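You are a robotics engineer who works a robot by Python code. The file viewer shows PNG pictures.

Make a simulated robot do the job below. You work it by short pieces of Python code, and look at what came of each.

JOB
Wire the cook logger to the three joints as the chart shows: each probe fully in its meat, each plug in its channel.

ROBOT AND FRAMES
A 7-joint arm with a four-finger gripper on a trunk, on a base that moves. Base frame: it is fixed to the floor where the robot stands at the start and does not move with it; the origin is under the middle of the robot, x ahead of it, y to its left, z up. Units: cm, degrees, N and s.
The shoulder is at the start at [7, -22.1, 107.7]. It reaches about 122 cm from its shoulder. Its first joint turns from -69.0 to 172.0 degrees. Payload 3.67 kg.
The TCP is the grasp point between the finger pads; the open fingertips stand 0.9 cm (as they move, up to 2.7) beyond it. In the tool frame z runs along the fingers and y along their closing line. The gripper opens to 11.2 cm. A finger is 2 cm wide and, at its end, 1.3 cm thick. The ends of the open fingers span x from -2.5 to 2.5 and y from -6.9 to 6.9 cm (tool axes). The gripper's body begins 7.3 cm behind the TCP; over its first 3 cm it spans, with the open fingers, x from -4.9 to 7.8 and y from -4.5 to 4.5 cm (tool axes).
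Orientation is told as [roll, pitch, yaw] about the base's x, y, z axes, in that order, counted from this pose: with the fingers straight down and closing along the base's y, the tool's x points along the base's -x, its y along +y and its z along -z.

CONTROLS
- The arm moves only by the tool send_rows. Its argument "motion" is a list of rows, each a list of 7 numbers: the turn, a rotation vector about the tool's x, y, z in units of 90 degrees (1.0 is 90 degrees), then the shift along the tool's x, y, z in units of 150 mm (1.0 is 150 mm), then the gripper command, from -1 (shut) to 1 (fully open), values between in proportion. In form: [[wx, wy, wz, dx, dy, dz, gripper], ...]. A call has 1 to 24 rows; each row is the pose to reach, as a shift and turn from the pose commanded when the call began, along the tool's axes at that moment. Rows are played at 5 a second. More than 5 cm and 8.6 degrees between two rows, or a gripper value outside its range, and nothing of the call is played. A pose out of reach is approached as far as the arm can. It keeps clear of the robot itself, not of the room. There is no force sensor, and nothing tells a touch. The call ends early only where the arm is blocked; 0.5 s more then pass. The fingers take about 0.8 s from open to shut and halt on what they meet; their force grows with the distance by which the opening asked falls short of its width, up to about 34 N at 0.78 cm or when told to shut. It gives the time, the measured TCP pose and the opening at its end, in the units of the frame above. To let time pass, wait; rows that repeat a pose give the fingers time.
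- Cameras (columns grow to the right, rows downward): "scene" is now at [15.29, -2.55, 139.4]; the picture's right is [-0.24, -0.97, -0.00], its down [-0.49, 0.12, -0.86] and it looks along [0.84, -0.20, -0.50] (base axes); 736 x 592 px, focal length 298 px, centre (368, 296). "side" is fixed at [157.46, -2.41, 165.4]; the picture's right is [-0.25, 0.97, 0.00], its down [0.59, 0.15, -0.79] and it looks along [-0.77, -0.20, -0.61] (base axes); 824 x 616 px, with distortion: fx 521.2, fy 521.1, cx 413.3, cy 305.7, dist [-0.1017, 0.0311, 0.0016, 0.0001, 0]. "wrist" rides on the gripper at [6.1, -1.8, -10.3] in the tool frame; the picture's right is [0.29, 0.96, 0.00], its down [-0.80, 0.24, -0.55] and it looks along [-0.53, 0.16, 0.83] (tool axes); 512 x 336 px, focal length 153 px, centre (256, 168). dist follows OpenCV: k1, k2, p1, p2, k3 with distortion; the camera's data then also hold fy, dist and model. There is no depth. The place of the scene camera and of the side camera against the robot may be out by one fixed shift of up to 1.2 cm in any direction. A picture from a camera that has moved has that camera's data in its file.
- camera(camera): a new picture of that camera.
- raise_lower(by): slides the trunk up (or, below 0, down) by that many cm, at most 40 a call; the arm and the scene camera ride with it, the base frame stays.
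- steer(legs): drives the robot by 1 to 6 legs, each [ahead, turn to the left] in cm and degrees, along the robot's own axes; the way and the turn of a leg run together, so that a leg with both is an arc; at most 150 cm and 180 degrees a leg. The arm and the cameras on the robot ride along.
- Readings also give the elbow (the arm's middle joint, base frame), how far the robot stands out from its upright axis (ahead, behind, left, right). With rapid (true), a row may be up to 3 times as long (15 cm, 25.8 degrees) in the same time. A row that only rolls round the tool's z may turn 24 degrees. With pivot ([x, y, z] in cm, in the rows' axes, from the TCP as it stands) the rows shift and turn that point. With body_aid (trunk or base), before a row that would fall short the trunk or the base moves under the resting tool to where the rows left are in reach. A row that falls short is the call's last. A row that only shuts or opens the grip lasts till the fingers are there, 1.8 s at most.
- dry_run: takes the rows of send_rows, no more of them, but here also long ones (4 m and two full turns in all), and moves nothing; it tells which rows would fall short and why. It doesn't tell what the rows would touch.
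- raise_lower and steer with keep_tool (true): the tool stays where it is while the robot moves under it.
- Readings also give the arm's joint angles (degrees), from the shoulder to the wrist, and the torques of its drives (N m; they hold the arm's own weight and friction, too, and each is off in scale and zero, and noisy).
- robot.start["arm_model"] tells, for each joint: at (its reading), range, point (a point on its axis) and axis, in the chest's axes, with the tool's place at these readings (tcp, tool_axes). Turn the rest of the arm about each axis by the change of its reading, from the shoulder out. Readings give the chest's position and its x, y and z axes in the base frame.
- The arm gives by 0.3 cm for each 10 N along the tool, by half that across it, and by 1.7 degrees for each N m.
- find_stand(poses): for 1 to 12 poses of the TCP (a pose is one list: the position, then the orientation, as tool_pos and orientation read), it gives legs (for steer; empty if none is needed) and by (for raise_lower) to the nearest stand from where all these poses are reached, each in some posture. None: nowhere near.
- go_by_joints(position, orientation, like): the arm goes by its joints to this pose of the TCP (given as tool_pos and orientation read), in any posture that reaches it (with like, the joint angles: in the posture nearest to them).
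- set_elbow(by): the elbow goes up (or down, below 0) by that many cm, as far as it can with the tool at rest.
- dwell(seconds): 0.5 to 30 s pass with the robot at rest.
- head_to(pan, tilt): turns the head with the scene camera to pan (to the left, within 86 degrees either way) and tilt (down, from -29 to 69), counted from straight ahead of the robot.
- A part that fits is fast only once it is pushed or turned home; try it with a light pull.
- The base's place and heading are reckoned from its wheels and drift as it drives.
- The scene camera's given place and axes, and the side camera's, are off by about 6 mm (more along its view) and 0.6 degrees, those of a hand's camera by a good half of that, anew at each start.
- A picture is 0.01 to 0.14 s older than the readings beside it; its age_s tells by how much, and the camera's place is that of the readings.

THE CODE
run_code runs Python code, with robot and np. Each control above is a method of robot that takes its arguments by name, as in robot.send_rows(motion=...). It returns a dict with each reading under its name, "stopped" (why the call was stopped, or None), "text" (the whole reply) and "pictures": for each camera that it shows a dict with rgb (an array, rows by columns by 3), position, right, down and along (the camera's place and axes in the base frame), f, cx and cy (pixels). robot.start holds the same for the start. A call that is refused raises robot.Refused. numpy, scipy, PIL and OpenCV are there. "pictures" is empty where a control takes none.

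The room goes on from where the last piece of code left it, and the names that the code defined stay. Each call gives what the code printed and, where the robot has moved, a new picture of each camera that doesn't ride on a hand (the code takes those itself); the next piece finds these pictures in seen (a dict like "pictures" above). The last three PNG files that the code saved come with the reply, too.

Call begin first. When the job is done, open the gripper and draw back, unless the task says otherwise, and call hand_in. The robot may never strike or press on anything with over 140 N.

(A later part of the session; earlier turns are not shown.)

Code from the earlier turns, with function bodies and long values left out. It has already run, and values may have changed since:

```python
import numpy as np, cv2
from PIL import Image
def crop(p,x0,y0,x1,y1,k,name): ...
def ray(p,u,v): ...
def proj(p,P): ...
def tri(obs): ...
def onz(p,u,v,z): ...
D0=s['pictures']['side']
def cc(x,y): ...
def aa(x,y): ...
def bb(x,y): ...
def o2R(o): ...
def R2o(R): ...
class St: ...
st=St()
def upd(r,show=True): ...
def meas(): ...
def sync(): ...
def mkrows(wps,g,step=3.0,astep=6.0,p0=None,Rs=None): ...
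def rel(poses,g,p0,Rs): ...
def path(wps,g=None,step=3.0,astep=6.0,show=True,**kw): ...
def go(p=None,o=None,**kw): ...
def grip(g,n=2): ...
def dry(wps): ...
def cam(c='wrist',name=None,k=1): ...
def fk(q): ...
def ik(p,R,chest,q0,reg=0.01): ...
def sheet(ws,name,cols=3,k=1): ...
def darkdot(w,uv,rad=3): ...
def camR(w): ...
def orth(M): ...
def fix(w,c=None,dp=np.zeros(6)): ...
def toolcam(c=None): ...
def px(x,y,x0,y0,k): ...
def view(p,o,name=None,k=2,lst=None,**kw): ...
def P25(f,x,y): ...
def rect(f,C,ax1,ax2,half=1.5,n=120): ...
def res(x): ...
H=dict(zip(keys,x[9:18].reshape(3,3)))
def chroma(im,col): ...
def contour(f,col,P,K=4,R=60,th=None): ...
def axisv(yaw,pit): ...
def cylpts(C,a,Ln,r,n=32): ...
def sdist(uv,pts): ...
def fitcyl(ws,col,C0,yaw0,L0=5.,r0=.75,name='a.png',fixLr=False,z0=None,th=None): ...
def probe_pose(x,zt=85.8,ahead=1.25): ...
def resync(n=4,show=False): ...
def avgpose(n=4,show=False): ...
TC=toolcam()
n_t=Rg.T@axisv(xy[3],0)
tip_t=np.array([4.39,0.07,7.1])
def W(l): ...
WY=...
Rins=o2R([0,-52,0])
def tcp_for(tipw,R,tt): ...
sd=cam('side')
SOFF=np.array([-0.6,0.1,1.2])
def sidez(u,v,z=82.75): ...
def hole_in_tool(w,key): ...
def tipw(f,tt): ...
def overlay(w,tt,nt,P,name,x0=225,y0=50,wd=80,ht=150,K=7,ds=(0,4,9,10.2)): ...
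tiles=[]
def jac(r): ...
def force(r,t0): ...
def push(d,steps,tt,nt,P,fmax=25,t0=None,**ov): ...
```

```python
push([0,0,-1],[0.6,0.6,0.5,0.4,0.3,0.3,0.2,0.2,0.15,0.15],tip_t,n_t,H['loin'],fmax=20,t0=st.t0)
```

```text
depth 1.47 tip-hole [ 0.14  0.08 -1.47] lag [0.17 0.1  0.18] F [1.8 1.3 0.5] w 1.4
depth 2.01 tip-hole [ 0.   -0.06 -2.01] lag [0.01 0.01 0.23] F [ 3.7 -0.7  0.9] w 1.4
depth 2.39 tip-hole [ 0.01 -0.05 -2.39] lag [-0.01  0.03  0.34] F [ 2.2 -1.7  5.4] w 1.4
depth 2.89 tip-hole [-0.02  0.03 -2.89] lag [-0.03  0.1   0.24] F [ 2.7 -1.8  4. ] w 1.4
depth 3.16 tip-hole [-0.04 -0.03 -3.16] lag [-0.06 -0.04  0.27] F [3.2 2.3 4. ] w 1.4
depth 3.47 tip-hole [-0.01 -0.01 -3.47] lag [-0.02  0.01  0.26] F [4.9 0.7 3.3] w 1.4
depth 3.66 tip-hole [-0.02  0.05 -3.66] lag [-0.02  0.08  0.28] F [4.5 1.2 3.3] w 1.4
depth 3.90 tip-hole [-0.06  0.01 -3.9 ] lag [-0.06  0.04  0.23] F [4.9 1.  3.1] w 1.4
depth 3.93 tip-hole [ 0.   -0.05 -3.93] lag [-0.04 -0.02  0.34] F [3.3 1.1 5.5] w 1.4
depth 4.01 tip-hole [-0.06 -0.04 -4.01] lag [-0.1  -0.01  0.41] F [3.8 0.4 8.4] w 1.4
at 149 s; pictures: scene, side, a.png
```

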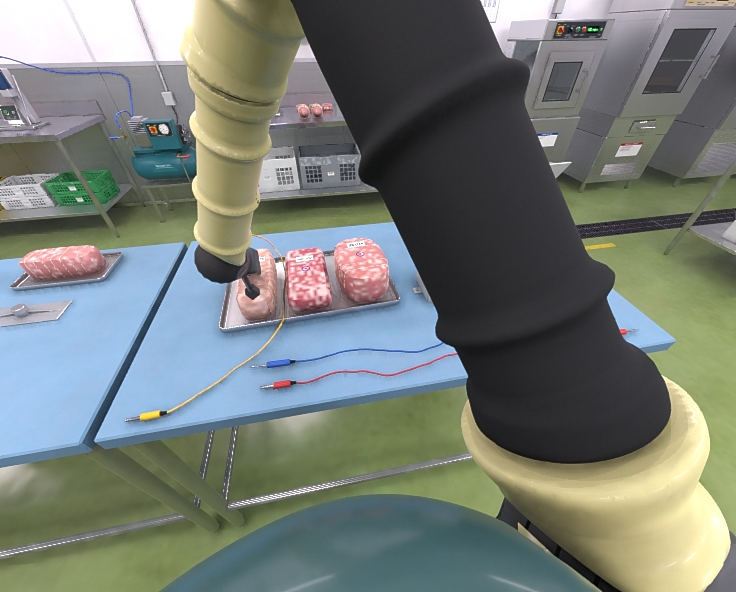

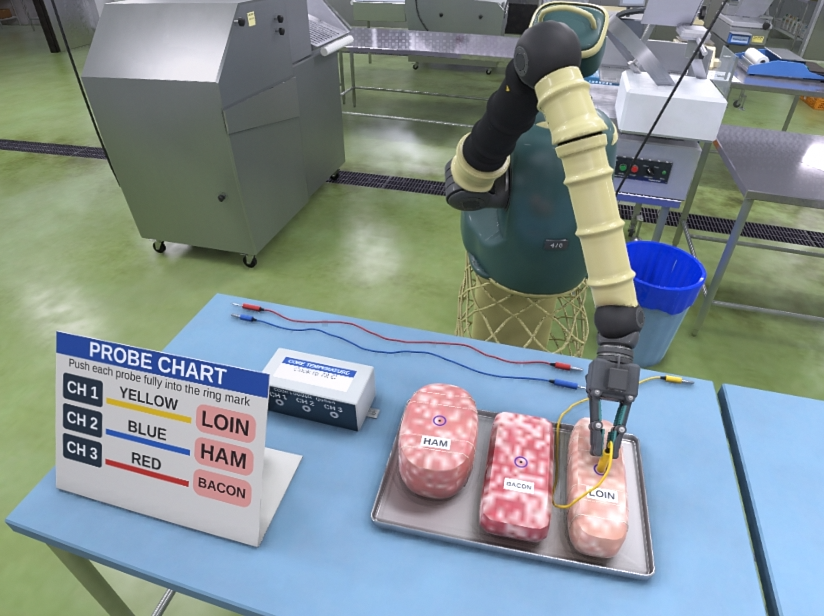

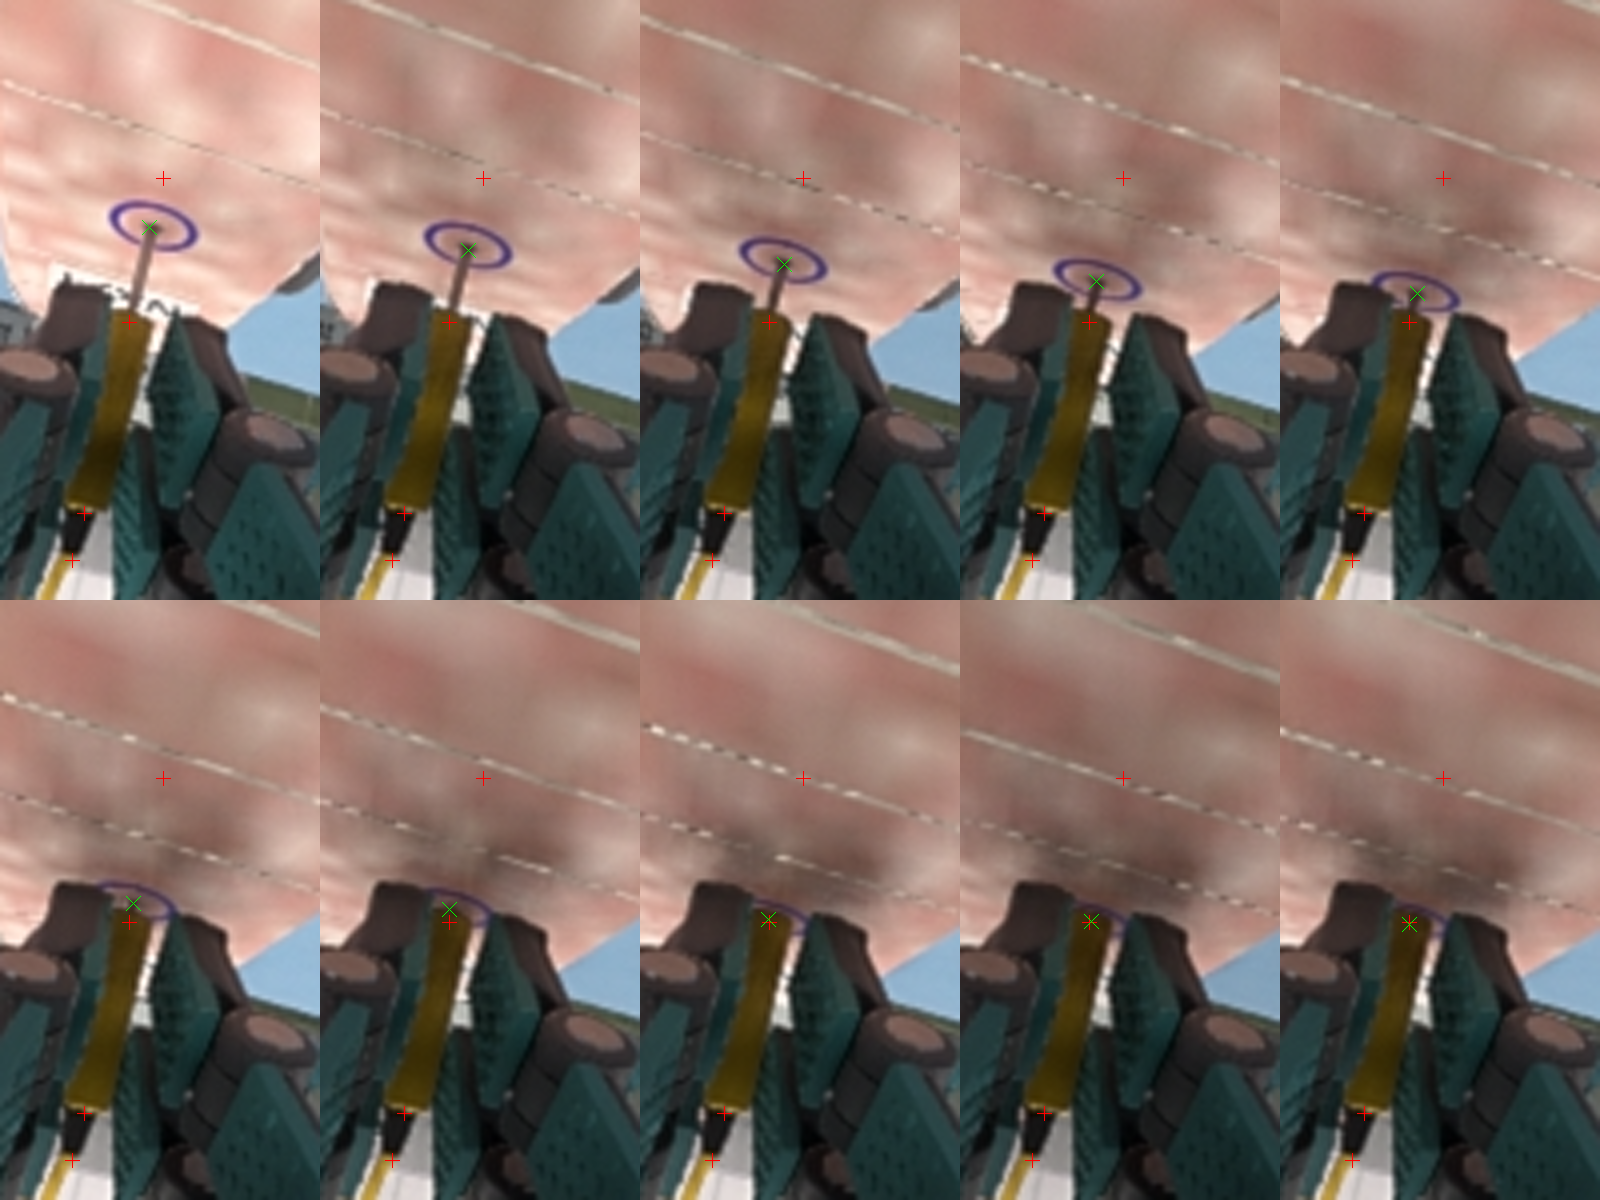

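```python
push([0,0,-1],[0.15,0.15,0.15],tip_t,n_t,H['loin'],fmax=20,t0=st.t0)
```

```text
depth 3.93 tip-hole [-0.02  0.   -3.93] lag [-0.09  0.04  0.63] F [ 4.6  0.2 10.1] w 1.4
depth 3.96 tip-hole [-0.01 -0.04 -3.96] lag [-0.12 -0.01  0.73] F [ 7.5  2.9 14.6] w 1.4
depth 3.96 tip-hole [ 0.09 -0.   -3.96] lag [-0.06  0.02  0.87] F [ 5.9  0.3 17.1] w 1.4
at 152 s; pictures: scene, side, a.png
```

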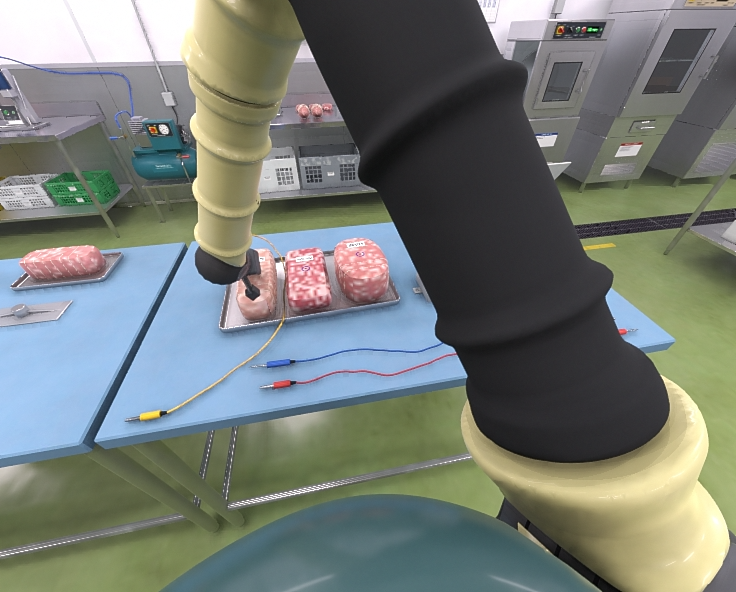

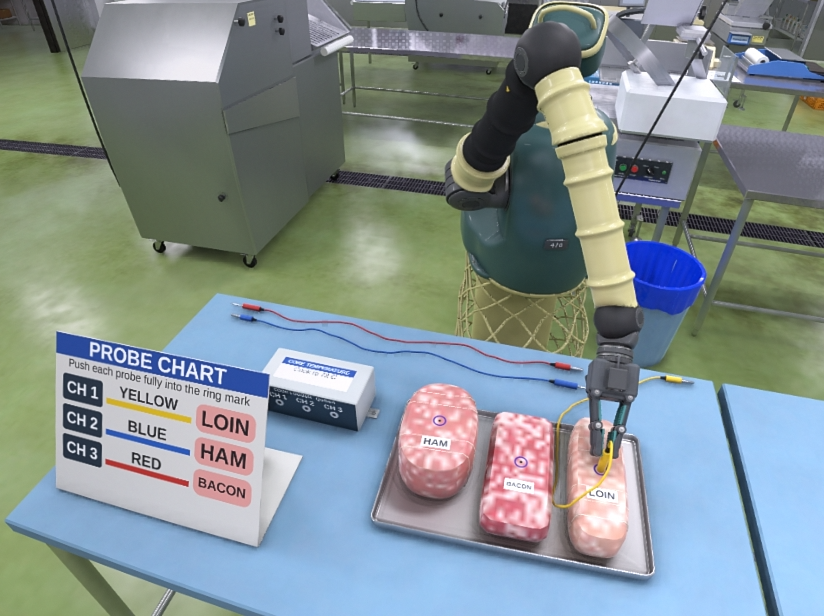

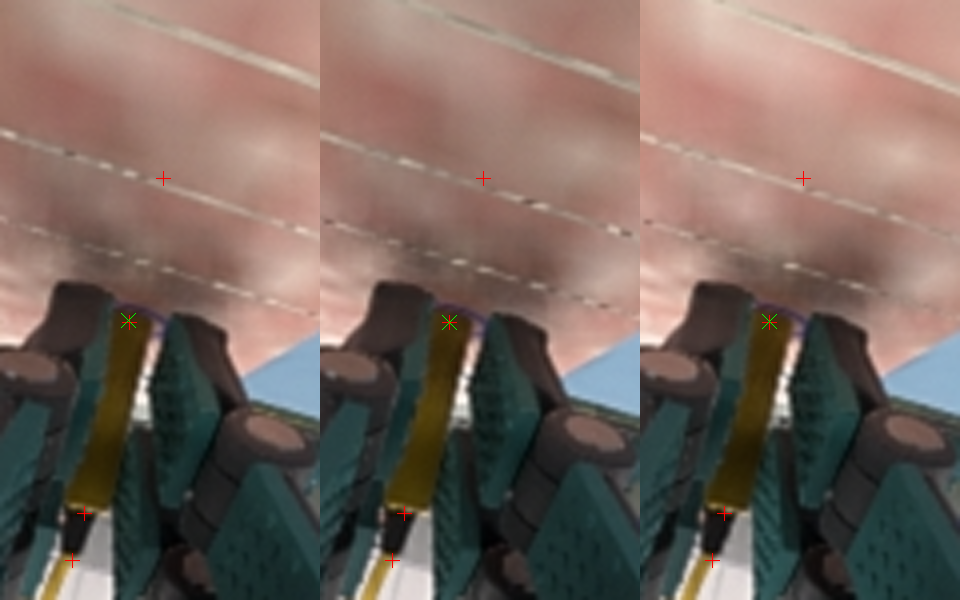

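```python
go(st.p+[0,0,0.7],step=0.4);print(force(robot.dwell(seconds=0.5),st.t0))
grip(-0.6,3);grip(-0.3,3)
w1=cam()
go(st.p+[-4,0,1.5],step=1.5)
w2=cam()
go(st.p+[-4,0,6],step=2)
w3=cam()
sheet([w['rgb'][20:240,170:350] for w in (w1,w2,w3)],'a.png',3,3)
```

```text
t 153.0 pos [94.71, 15.62, 93.83] ori [-0.6, -52.3, 0.4] w 1.4 J [143.1, -7.2, 20.0, 112.8, 62.2, 36.3, -39.1] stop None
[4.29 0.16 2.04]
t 154.5 pos [94.69, 15.73, 93.73] ori [-0.4, -52.1, 0.4] w 2.28 J [143.1, -7.1, 19.9, 112.6, 62.4, 36.0, -39.4] stop None
t 155.5 pos [94.59, 15.72, 93.69] ori [-0.4, -52.1, 0.4] w 3.86 J [143.1, -7.1, 20.0, 112.7, 62.4, 36.0, -39.3] stop None
t 156.6 pos [90.77, 15.62, 95.14] ori [-0.4, -52.1, 0.4] w 3.86 J [146.6, -7.0, 22.4, 117.3, 63.5, 37.8, -38.3] stop None
t 157.8 pos [86.86, 15.81, 101.18] ori [-0.4, -52.0, 0.3] w 3.86 J [155.1, -7.5, 24.8, 120.6, 72.4, 35.6, -44.5] stop None
at 158 s; pictures: scene, side, a.png
```

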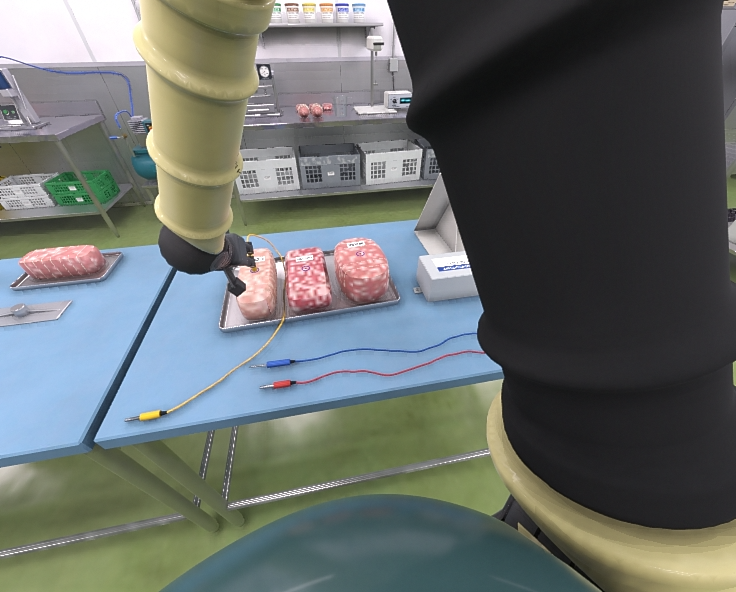

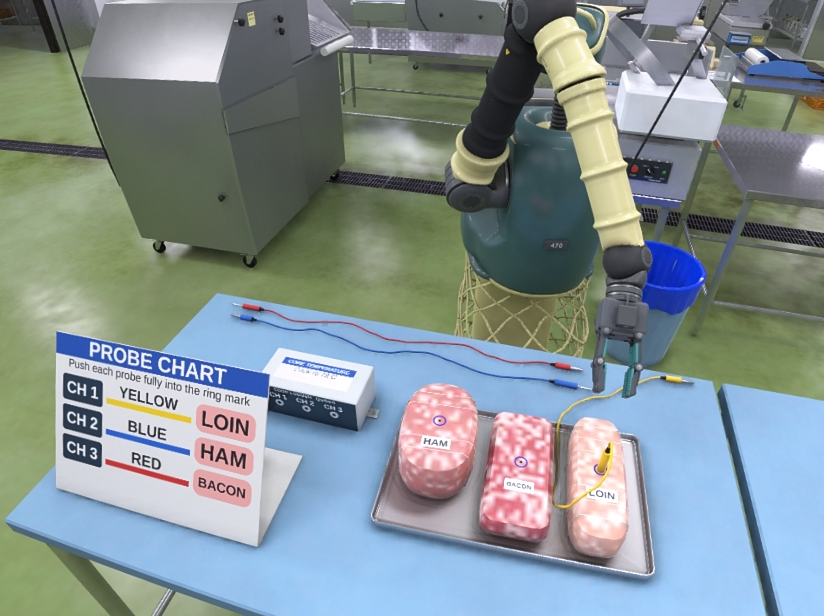

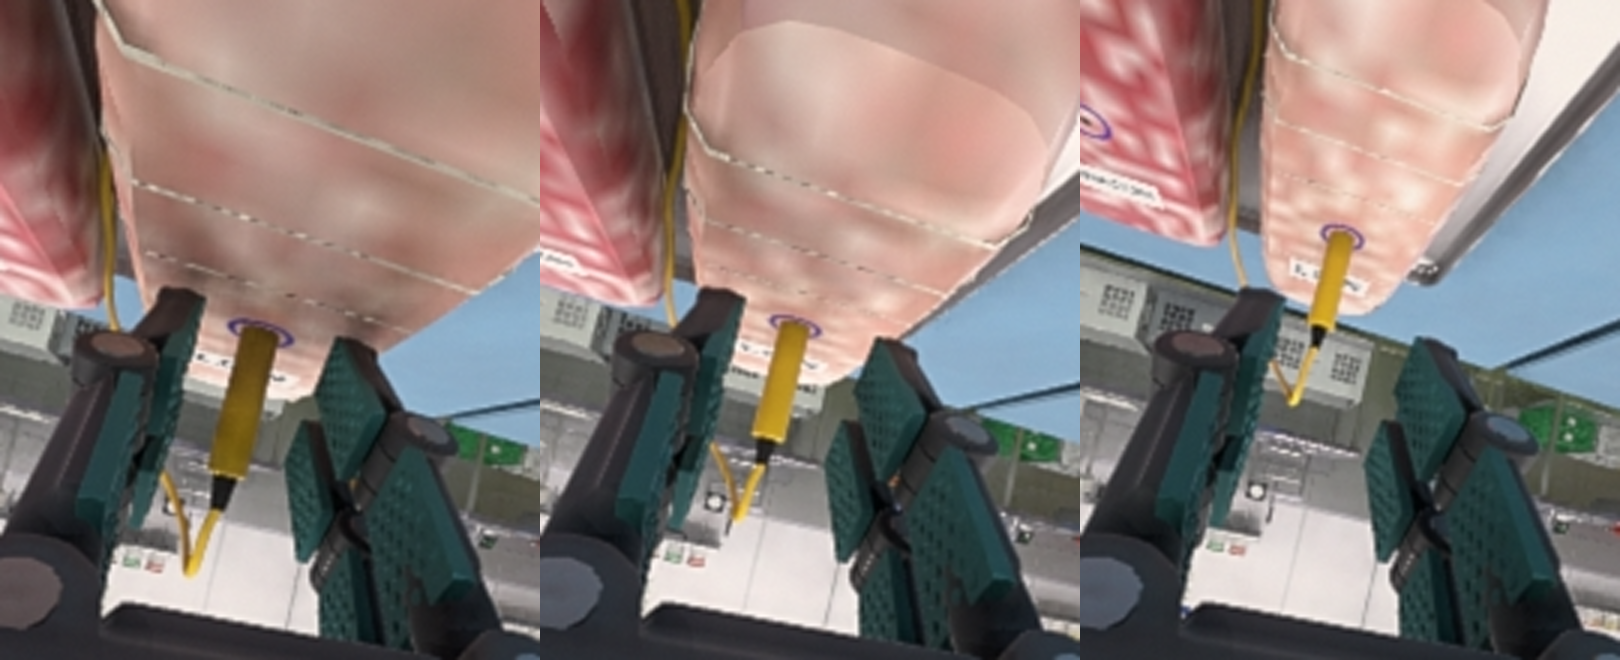

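```python
print(dry(W([[80,14,106,0,-30,0],[76,10,103,0,0,-45],[72,9,95,0,0,-90],[71,9,89,0,0,-90],[71,9,88,0,38,-90],[71,9,85.7,0,38,-90]])))
print(dry(W([[80,14,106,0,-30,0],[76,10,103,0,0,-45],[72,9,95,0,0,-90],[71,9,89,0,0,-90],[71,9,88,0,38,-90],[71,9,85.7,0,38,-90],[72,8,98,0,38,-90],[82,0,108,0,0,-45],[92,-10,108,0,-52,0],[93,-13,96,0,-52,0]])))
```

```text
every row is in reach
every row is in reach
at 158 s; pictures: scene, side
```

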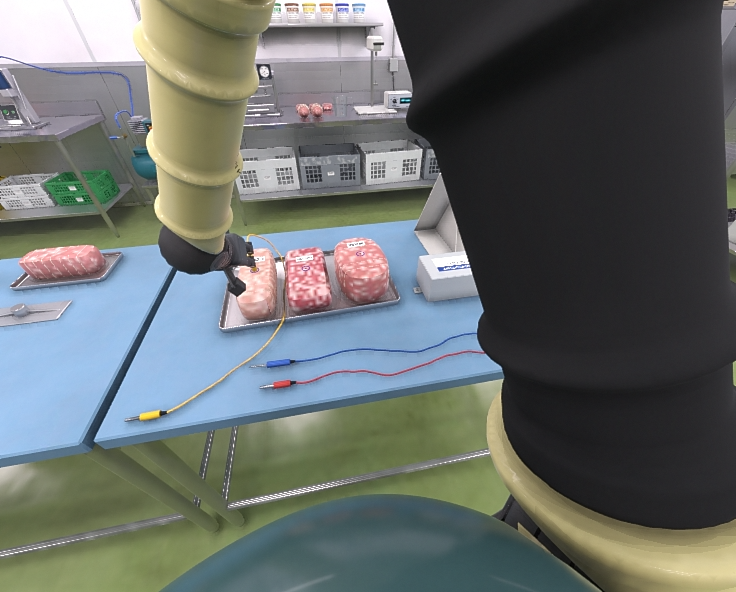

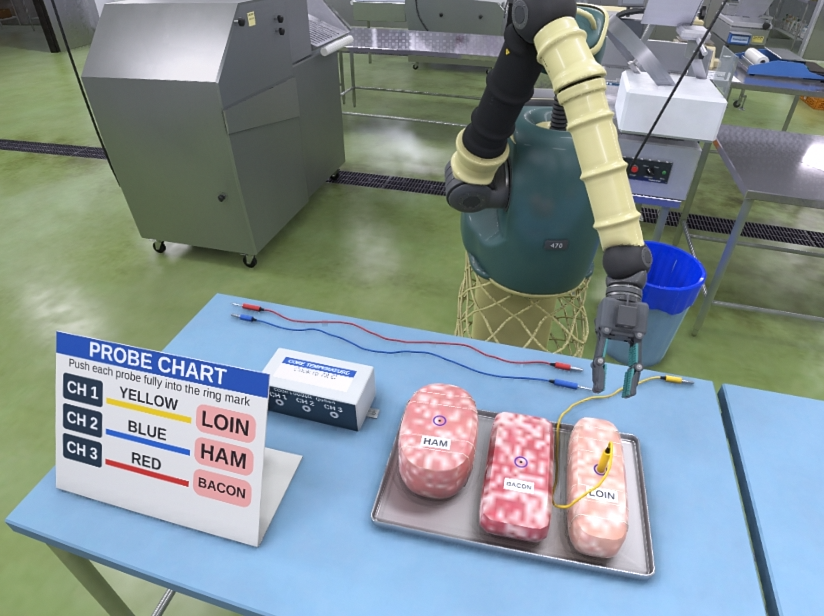

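```python
B=[]
assert path(W([[80,14,106,0,-30,0],[76,10,103,0,0,-45]]),g=0.1,step=3,astep=7)
view([70,12,93],[0,0,-60],lst=B)
view([68,9,89],[0,0,-90],lst=B)
view([70,9,89],[0,18,-90],lst=B)
view([70.7,8.5,89],[0,38,-90],lst=B)
sheet([w['rgb'][0:250,130:380] for w in B],'b.png',2,3)
xb=fitcyl(B,'b',np.array([70.7,10.3,82.75]),90,5,.7)
```

```text
t 160.6 pos [75.8, 9.98, 103.02] ori [-0.1, 0.1, -45.0] w 6.15 J [149.3, 20.2, 38.1, 115.1, 139.4, 57.3, -67.3] stop None
t 161.7 pos [70.24, 11.76, 93.48] ori [-0.3, -0.2, -60.0] w 6.15 J [147.6, 11.5, 34.0, 123.0, 138.8, 42.2, -46.7] stop None
t 163.4 pos [68.06, 9.08, 89.17] ori [0.1, -0.1, -90.3] w 6.15 J [148.4, 8.1, 28.7, 128.3, 139.0, 33.1, -17.2] stop None
t 164.9 pos [69.99, 9.04, 89.3] ori [-0.2, 17.9, -90.1] w 6.15 J [145.8, 20.3, 27.2, 130.8, 134.7, 21.2, -21.2] stop None
t 166.5 pos [70.53, 8.44, 89.18] ori [0.1, 37.7, -90.0] w 6.15 J [140.6, 35.8, 27.5, 133.8, 129.1, 9.5, -27.2] stop None
cyl C [70.77 10.39 82.62] yaw,pit [86.94 -0.74] L,r [5.   0.65] rms [0.47, 0.35, 0.57, 0.44]
at 167 s; pictures: scene, side, b.png, a.png
```

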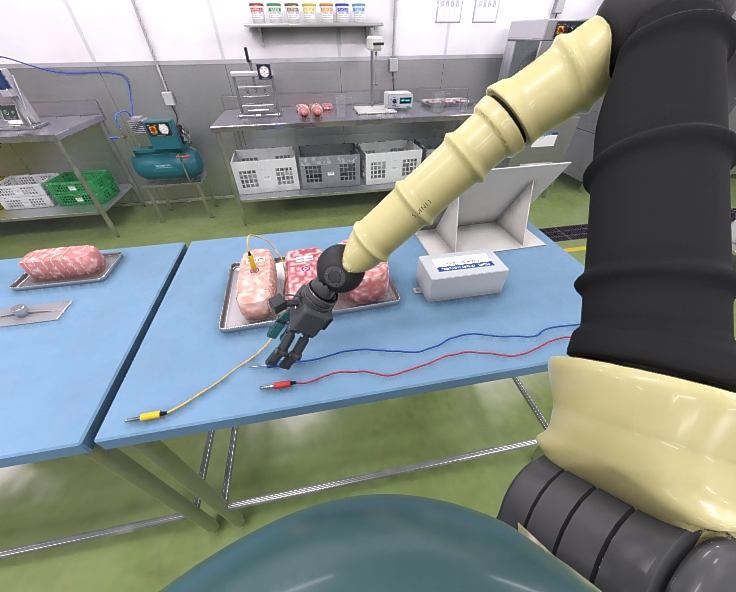

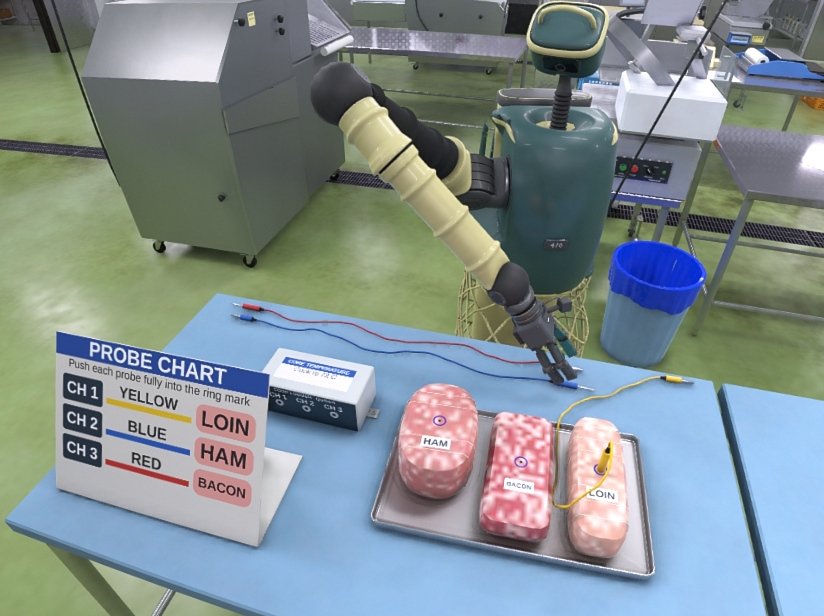

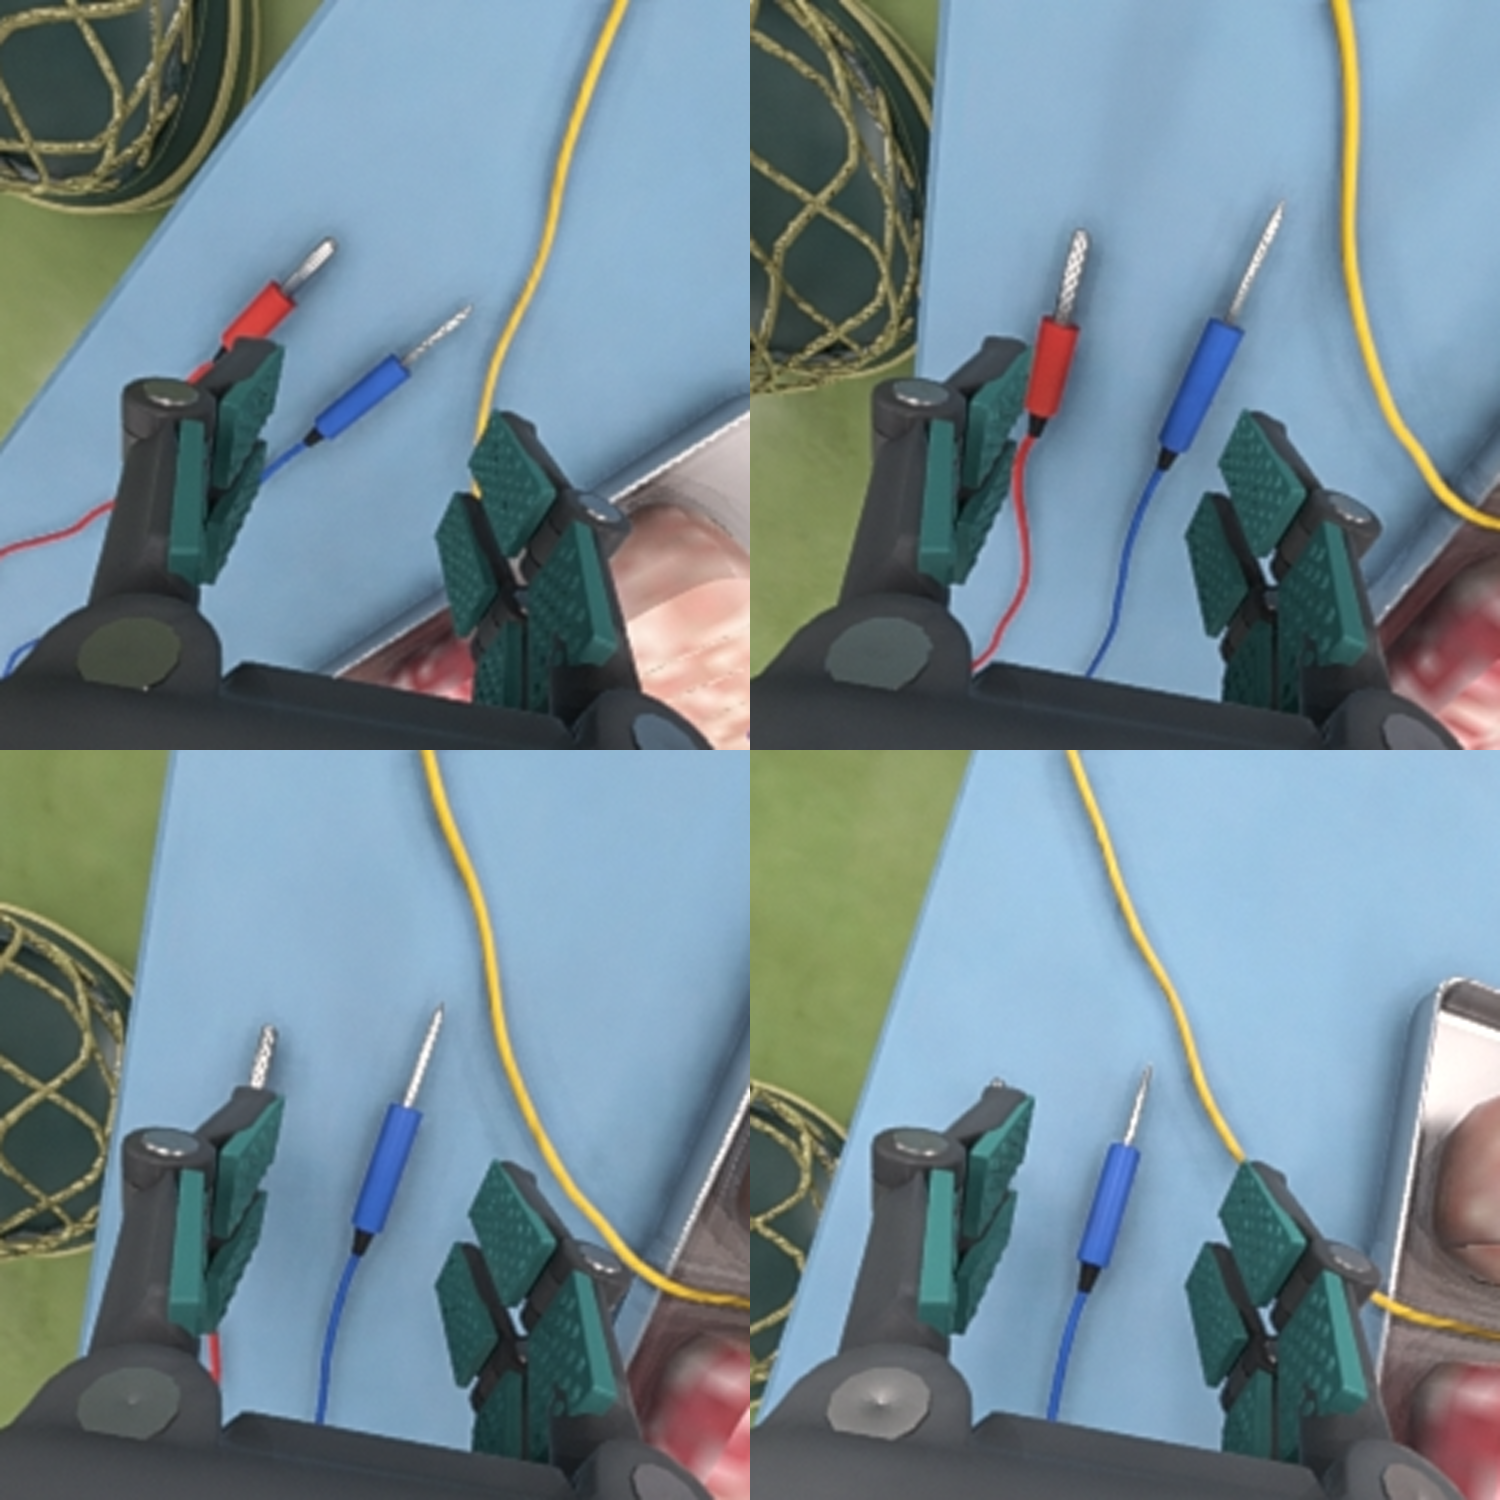

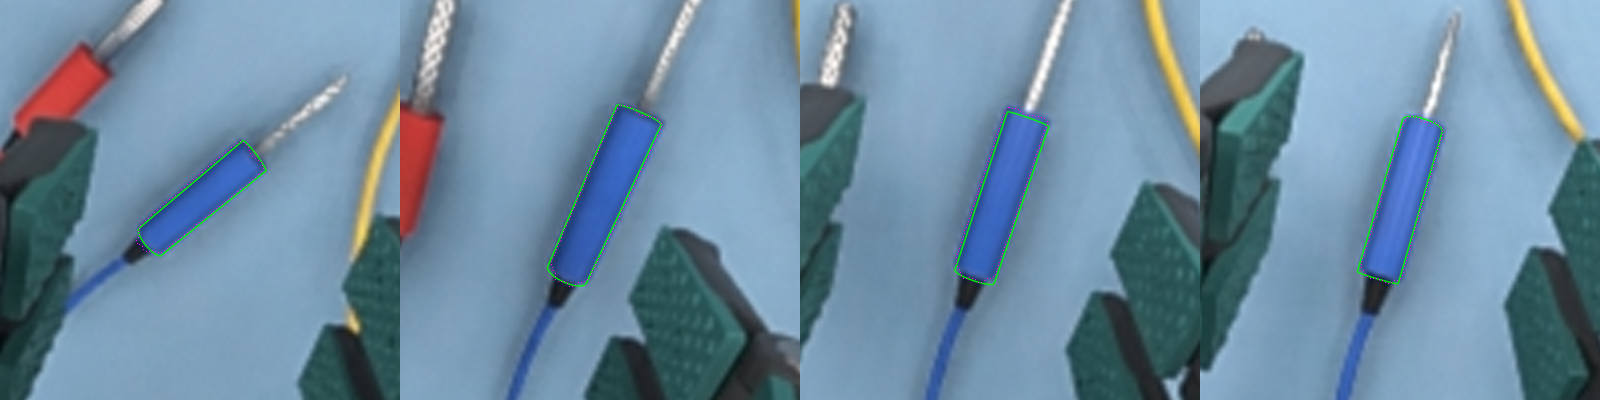

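```python
def feel(p,o,dzs=(0.4,0.25,0.1,0,-0.1,-0.2,-0.3,-0.4,-0.5),thr=3.0):
    ts=[]
    for i,dz in enumerate(dzs):
        go(p+[0,0,dz],o,show=False,step=1);st.r=r=robot.dwell(seconds=0.5)
        if i<2: ts.append(r['joint torques']);F=np.zeros(3)
        else: F=force(r,np.mean(ts,0))
        print(dz,np.array(r['tool_pos'])-st.p,F.round(1))
        if F[2]>thr: return dz
    return None
p,o=probe_pose(xb,85.65,1.22);print(p,o)
go(p+[0,0,2.5],o,g=-0.45);sync()
go(p+[0,0,0.8],o,step=1)
w=cam();f=fix(w);xb2=fitcyl([w],'b',xb[:3],xb[3],5,.66,fixLr=True,z0=82.7);print(f['tp2']-st.p)
st.p,st.R=f['tp2'],f['tR2']
p,o=probe_pose(xb2,85.65,1.22)
dz=feel(p,o);print(dz)
```

```text
[70.71  9.17 85.65] [0, 38.0, np.float64(-93.05628166324196)]
t 168.1 pos [70.58, 9.17, 88.1] ori [0.1, 37.8, -93.0] w 3.09 J [141.3, 31.2, 24.9, 134.3, 129.6, 3.8, -23.8] stop None
t 169.0 pos [70.7, 9.04, 86.74] ori [0.0, 37.8, -93.0] w 3.09 J [140.0, 30.2, 23.9, 134.1, 128.7, 1.8, -23.8] stop None
cyl C [70.68 10.39 82.7 ] yaw,pit [87.24 -0.01] L,r [5.   0.64] rms [0.26]
[-0.05 -0.11  0.3 ]
0.4 [ 0.11  0.11 -0.02] [0. 0. 0.]
0.25 [ 0.13 -0.01 -0.04] [0. 0. 0.]
0.1 [ 0.14 -0.02 -0.04] [ 0.5 -0.2  1.7]
0 [ 0.14 -0.03  0.06] [0.2 2.4 5.3]
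0
at 173 s; pictures: scene, side, a.png
```

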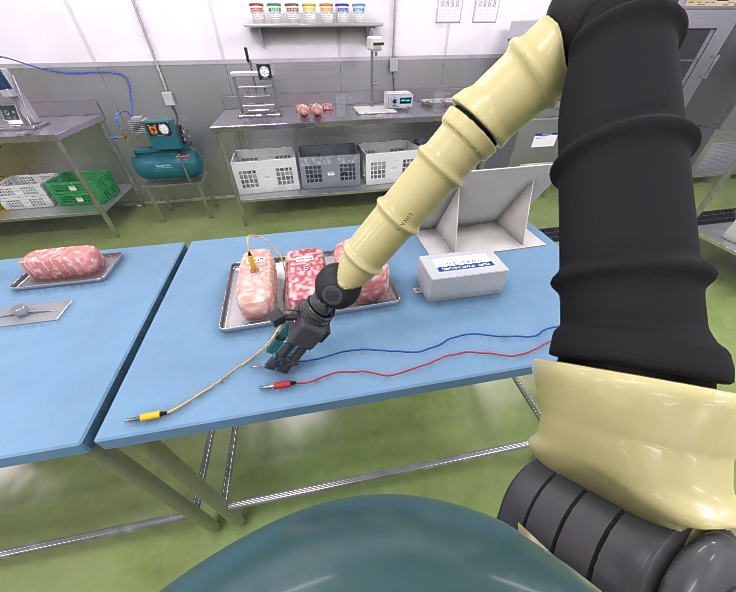

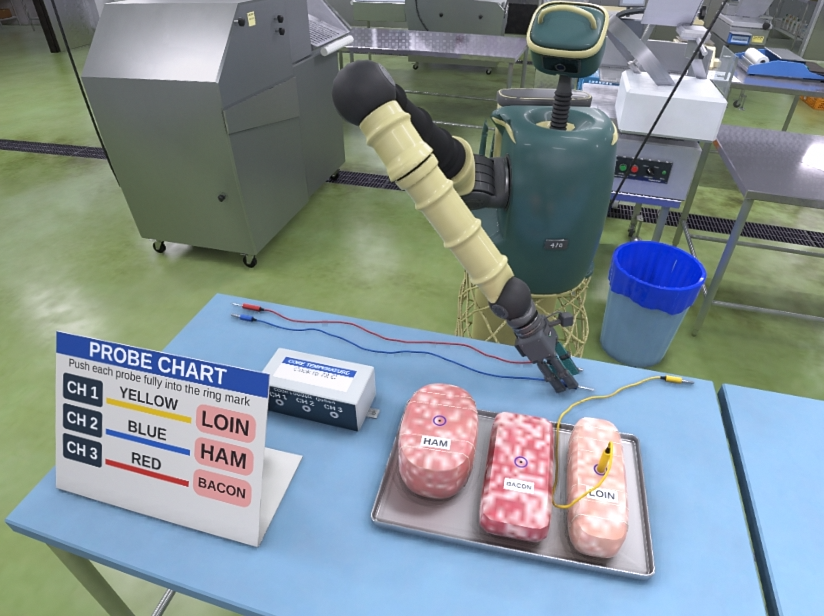

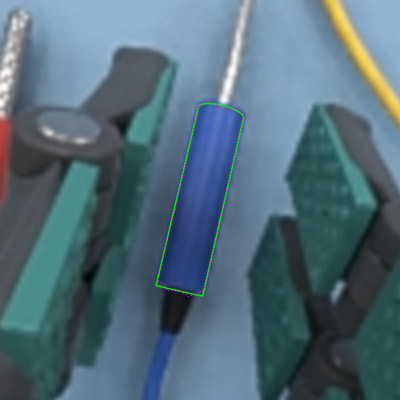

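```python
go(st.p+[-0.1,0,0.14],step=1)
w0=cam()
grip(-0.68,3);grip(-1,3)
w1=cam()
go(st.p+[0,0,4],step=1)
w2=cam()
sheet([overlay(w,tip_t,n_t,None,None,K=6) for w in (w0,w1,w2)],'a.png',3)
WB=W([[73,6,98,0,38,-90],[80,-2,106,0,0,-45],[88,-10,108,0,-30,-10],[92,-13,107,0,-52,0],[93,-13,96,0,-52,0]]);print(dry(WB))
```

```text
t 173.3 pos [70.75, 9.14, 85.71] ori [0.1, 38.0, -92.5] w 3.09 J [138.7, 29.7, 23.8, 133.8, 127.9, 0.9, -24.0] stop None
t 174.3 pos [70.63, 9.22, 85.6] ori [0.0, 38.0, -92.5] w 1.77 J [138.7, 29.8, 23.7, 133.9, 127.8, 0.9, -23.9] stop None
t 175.3 pos [70.64, 9.13, 85.66] ori [0.0, 38.0, -92.5] w 1.41 J [138.6, 29.9, 23.8, 133.8, 127.8, 1.0, -23.9] stop None
t 176.6 pos [70.73, 9.23, 89.71] ori [0.0, 38.0, -92.5] w 1.41 J [142.3, 32.9, 26.4, 134.1, 132.0, 6.7, -26.0] stop None
every row is in reach
at 177 s; pictures: scene, side, a.png
```

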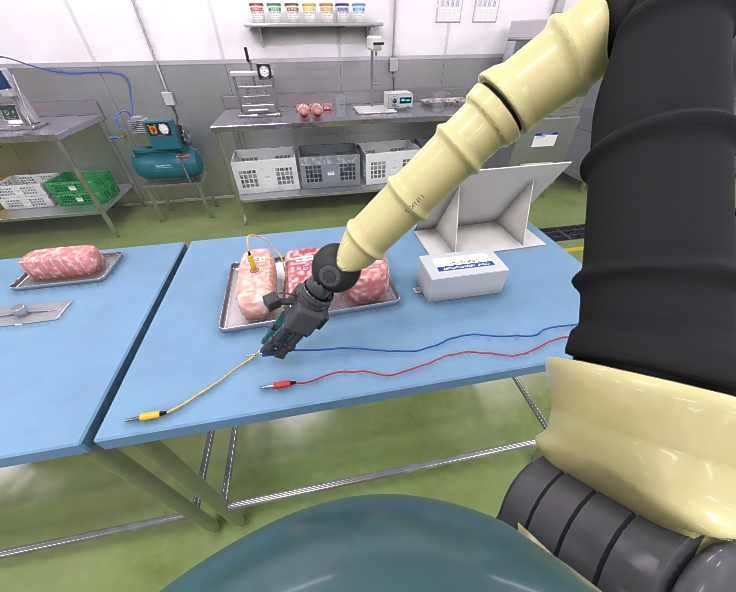

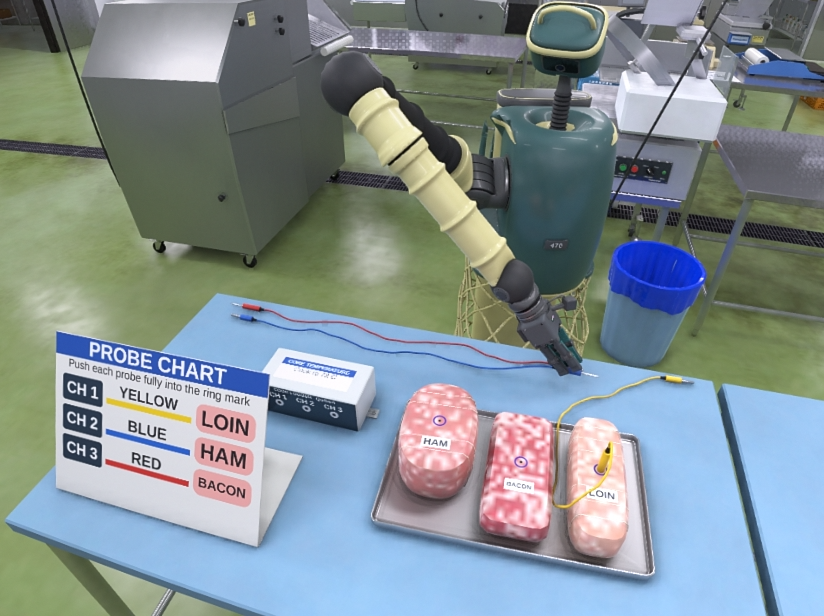

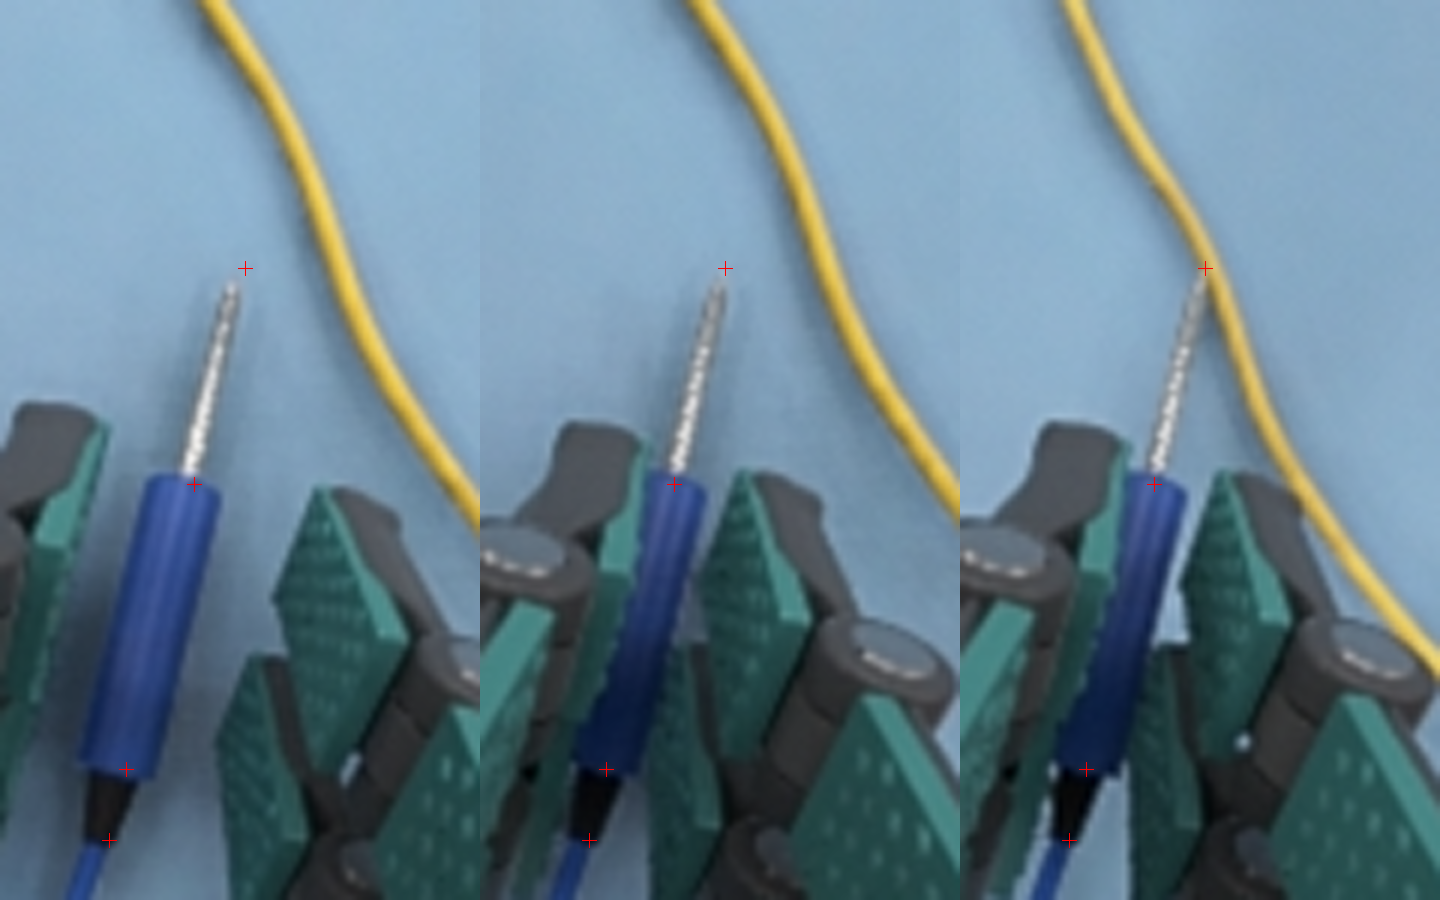

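```python
tip_b=tip_t-0.08*n_t
def ends(name='b.png'):
    sd=cam('side');crop(sd,200,270,730,580,3,name)
assert path(WB[:3],step=2.5,astep=5)
ends()
```

```text
t 182.8 pos [88.23, -9.91, 107.67] ori [0.1, -30.0, -9.8] w 1.41 J [154.3, 43.9, 34.4, 121.8, 93.7, 64.5, -93.3] stop None
at 183 s; pictures: scene, side, b.png
```

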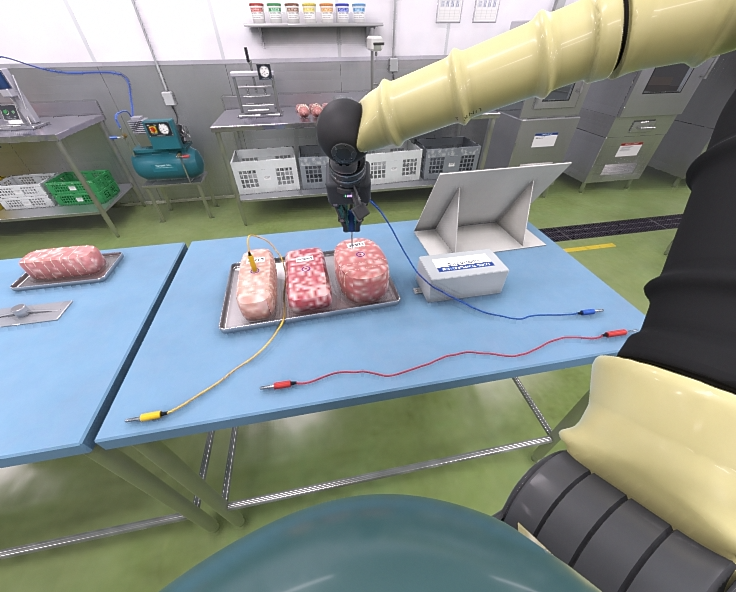

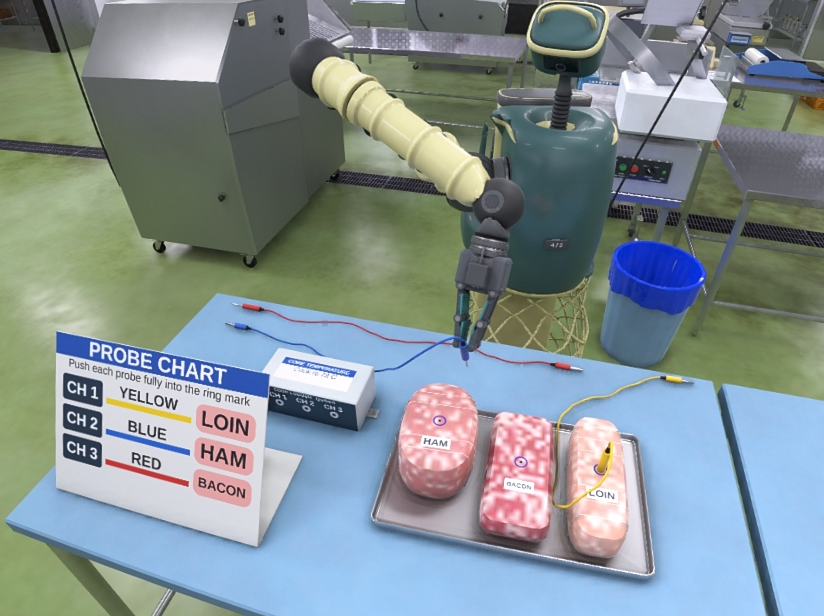

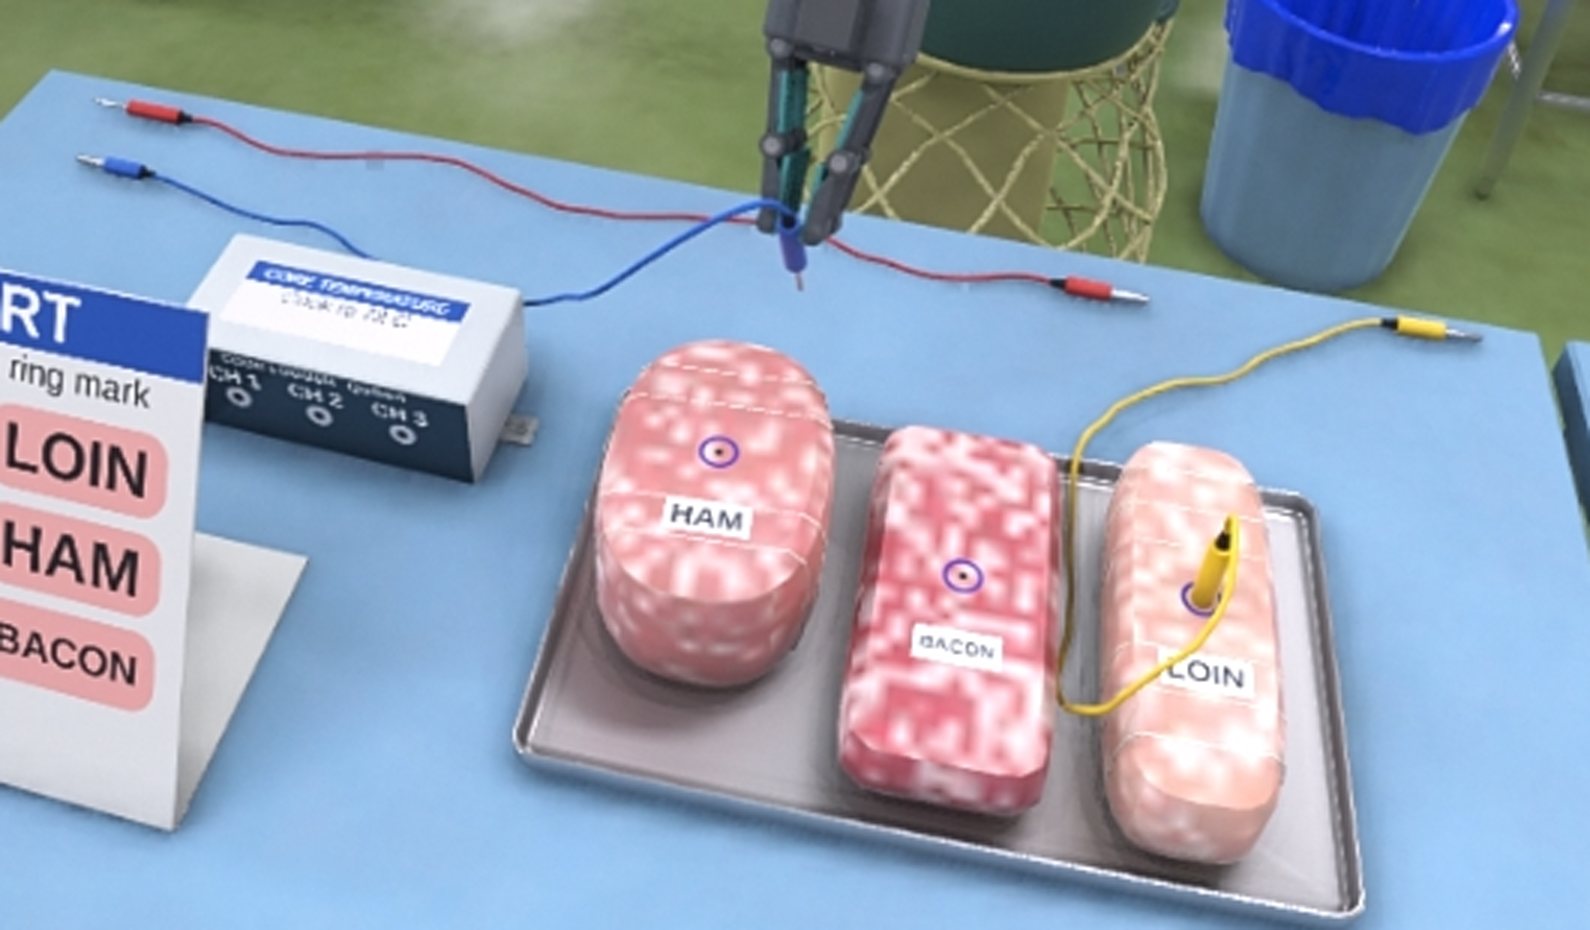

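```python
def align(key,tt,R,hs=(2.5,1.6,1.0,0.6)):
    tiles=[]
    sync();go(tcp_for(H[key]+[0,0,hs[0]+0.5],R,tt),R,step=1.5)
    for i,h in enumerate(hs):
        go(st.p+[0,0,tcp_for(H[key]+[0,0,h],R,tt)[2]-st.p[2]],step=1,show=False);upd(robot.dwell(seconds=0.5),False)
        w=cam();P,f=hole_in_tool(w,key);T=tipw(f,tt);print('hole',P,'tip',T,'diff',P-T,'axis',f['tR2']@n_t*57.3)
        tiles.append(overlay(w,tt,n_t,H[key],None,K=5))
        go(st.p+np.r_[(P-T)[:2],0]*(0.9 if i==0 else 0.5),show=False)
    sheet(tiles,'a.png',len(hs))
assert path(WB[3:4],step=2,astep=5)
align('ham',tip_b,Rins)
```

```text
t 184.4 pos [91.94, -12.99, 106.74] ori [0.2, -52.0, -0.1] w 1.41 J [155.3, 50.1, 28.0, 128.9, 59.0, 57.4, -84.0] stop None
t 185.5 pos [93.02, -13.3, 103.2] ori [0.1, -52.0, -0.2] w 1.41 J [151.8, 50.1, 27.1, 128.8, 54.2, 56.8, -80.7] stop None
hole [ 95.59 -13.13  92.44] tip [ 95.91 -13.14  94.96] diff [-0.32  0.01 -2.53] axis [ -0.1   0.1 -57.3]
hole [ 95.51 -13.16  92.44] tip [ 95.45 -13.12  94.08] diff [ 0.06 -0.05 -1.64] axis [ -0.13   0.1  -57.3 ]
hole [ 95.62 -13.2   92.44] tip [ 95.61 -13.15  93.62] diff [ 0.01 -0.04 -1.18] axis [ -0.05   0.11 -57.3 ]
hole [ 95.59 -13.16  92.44] tip [ 95.56 -13.25  93.19] diff [ 0.02  0.1  -0.75] axis [ -0.07   0.17 -57.3 ]
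at 192 s; pictures: scene, side, a.png
```

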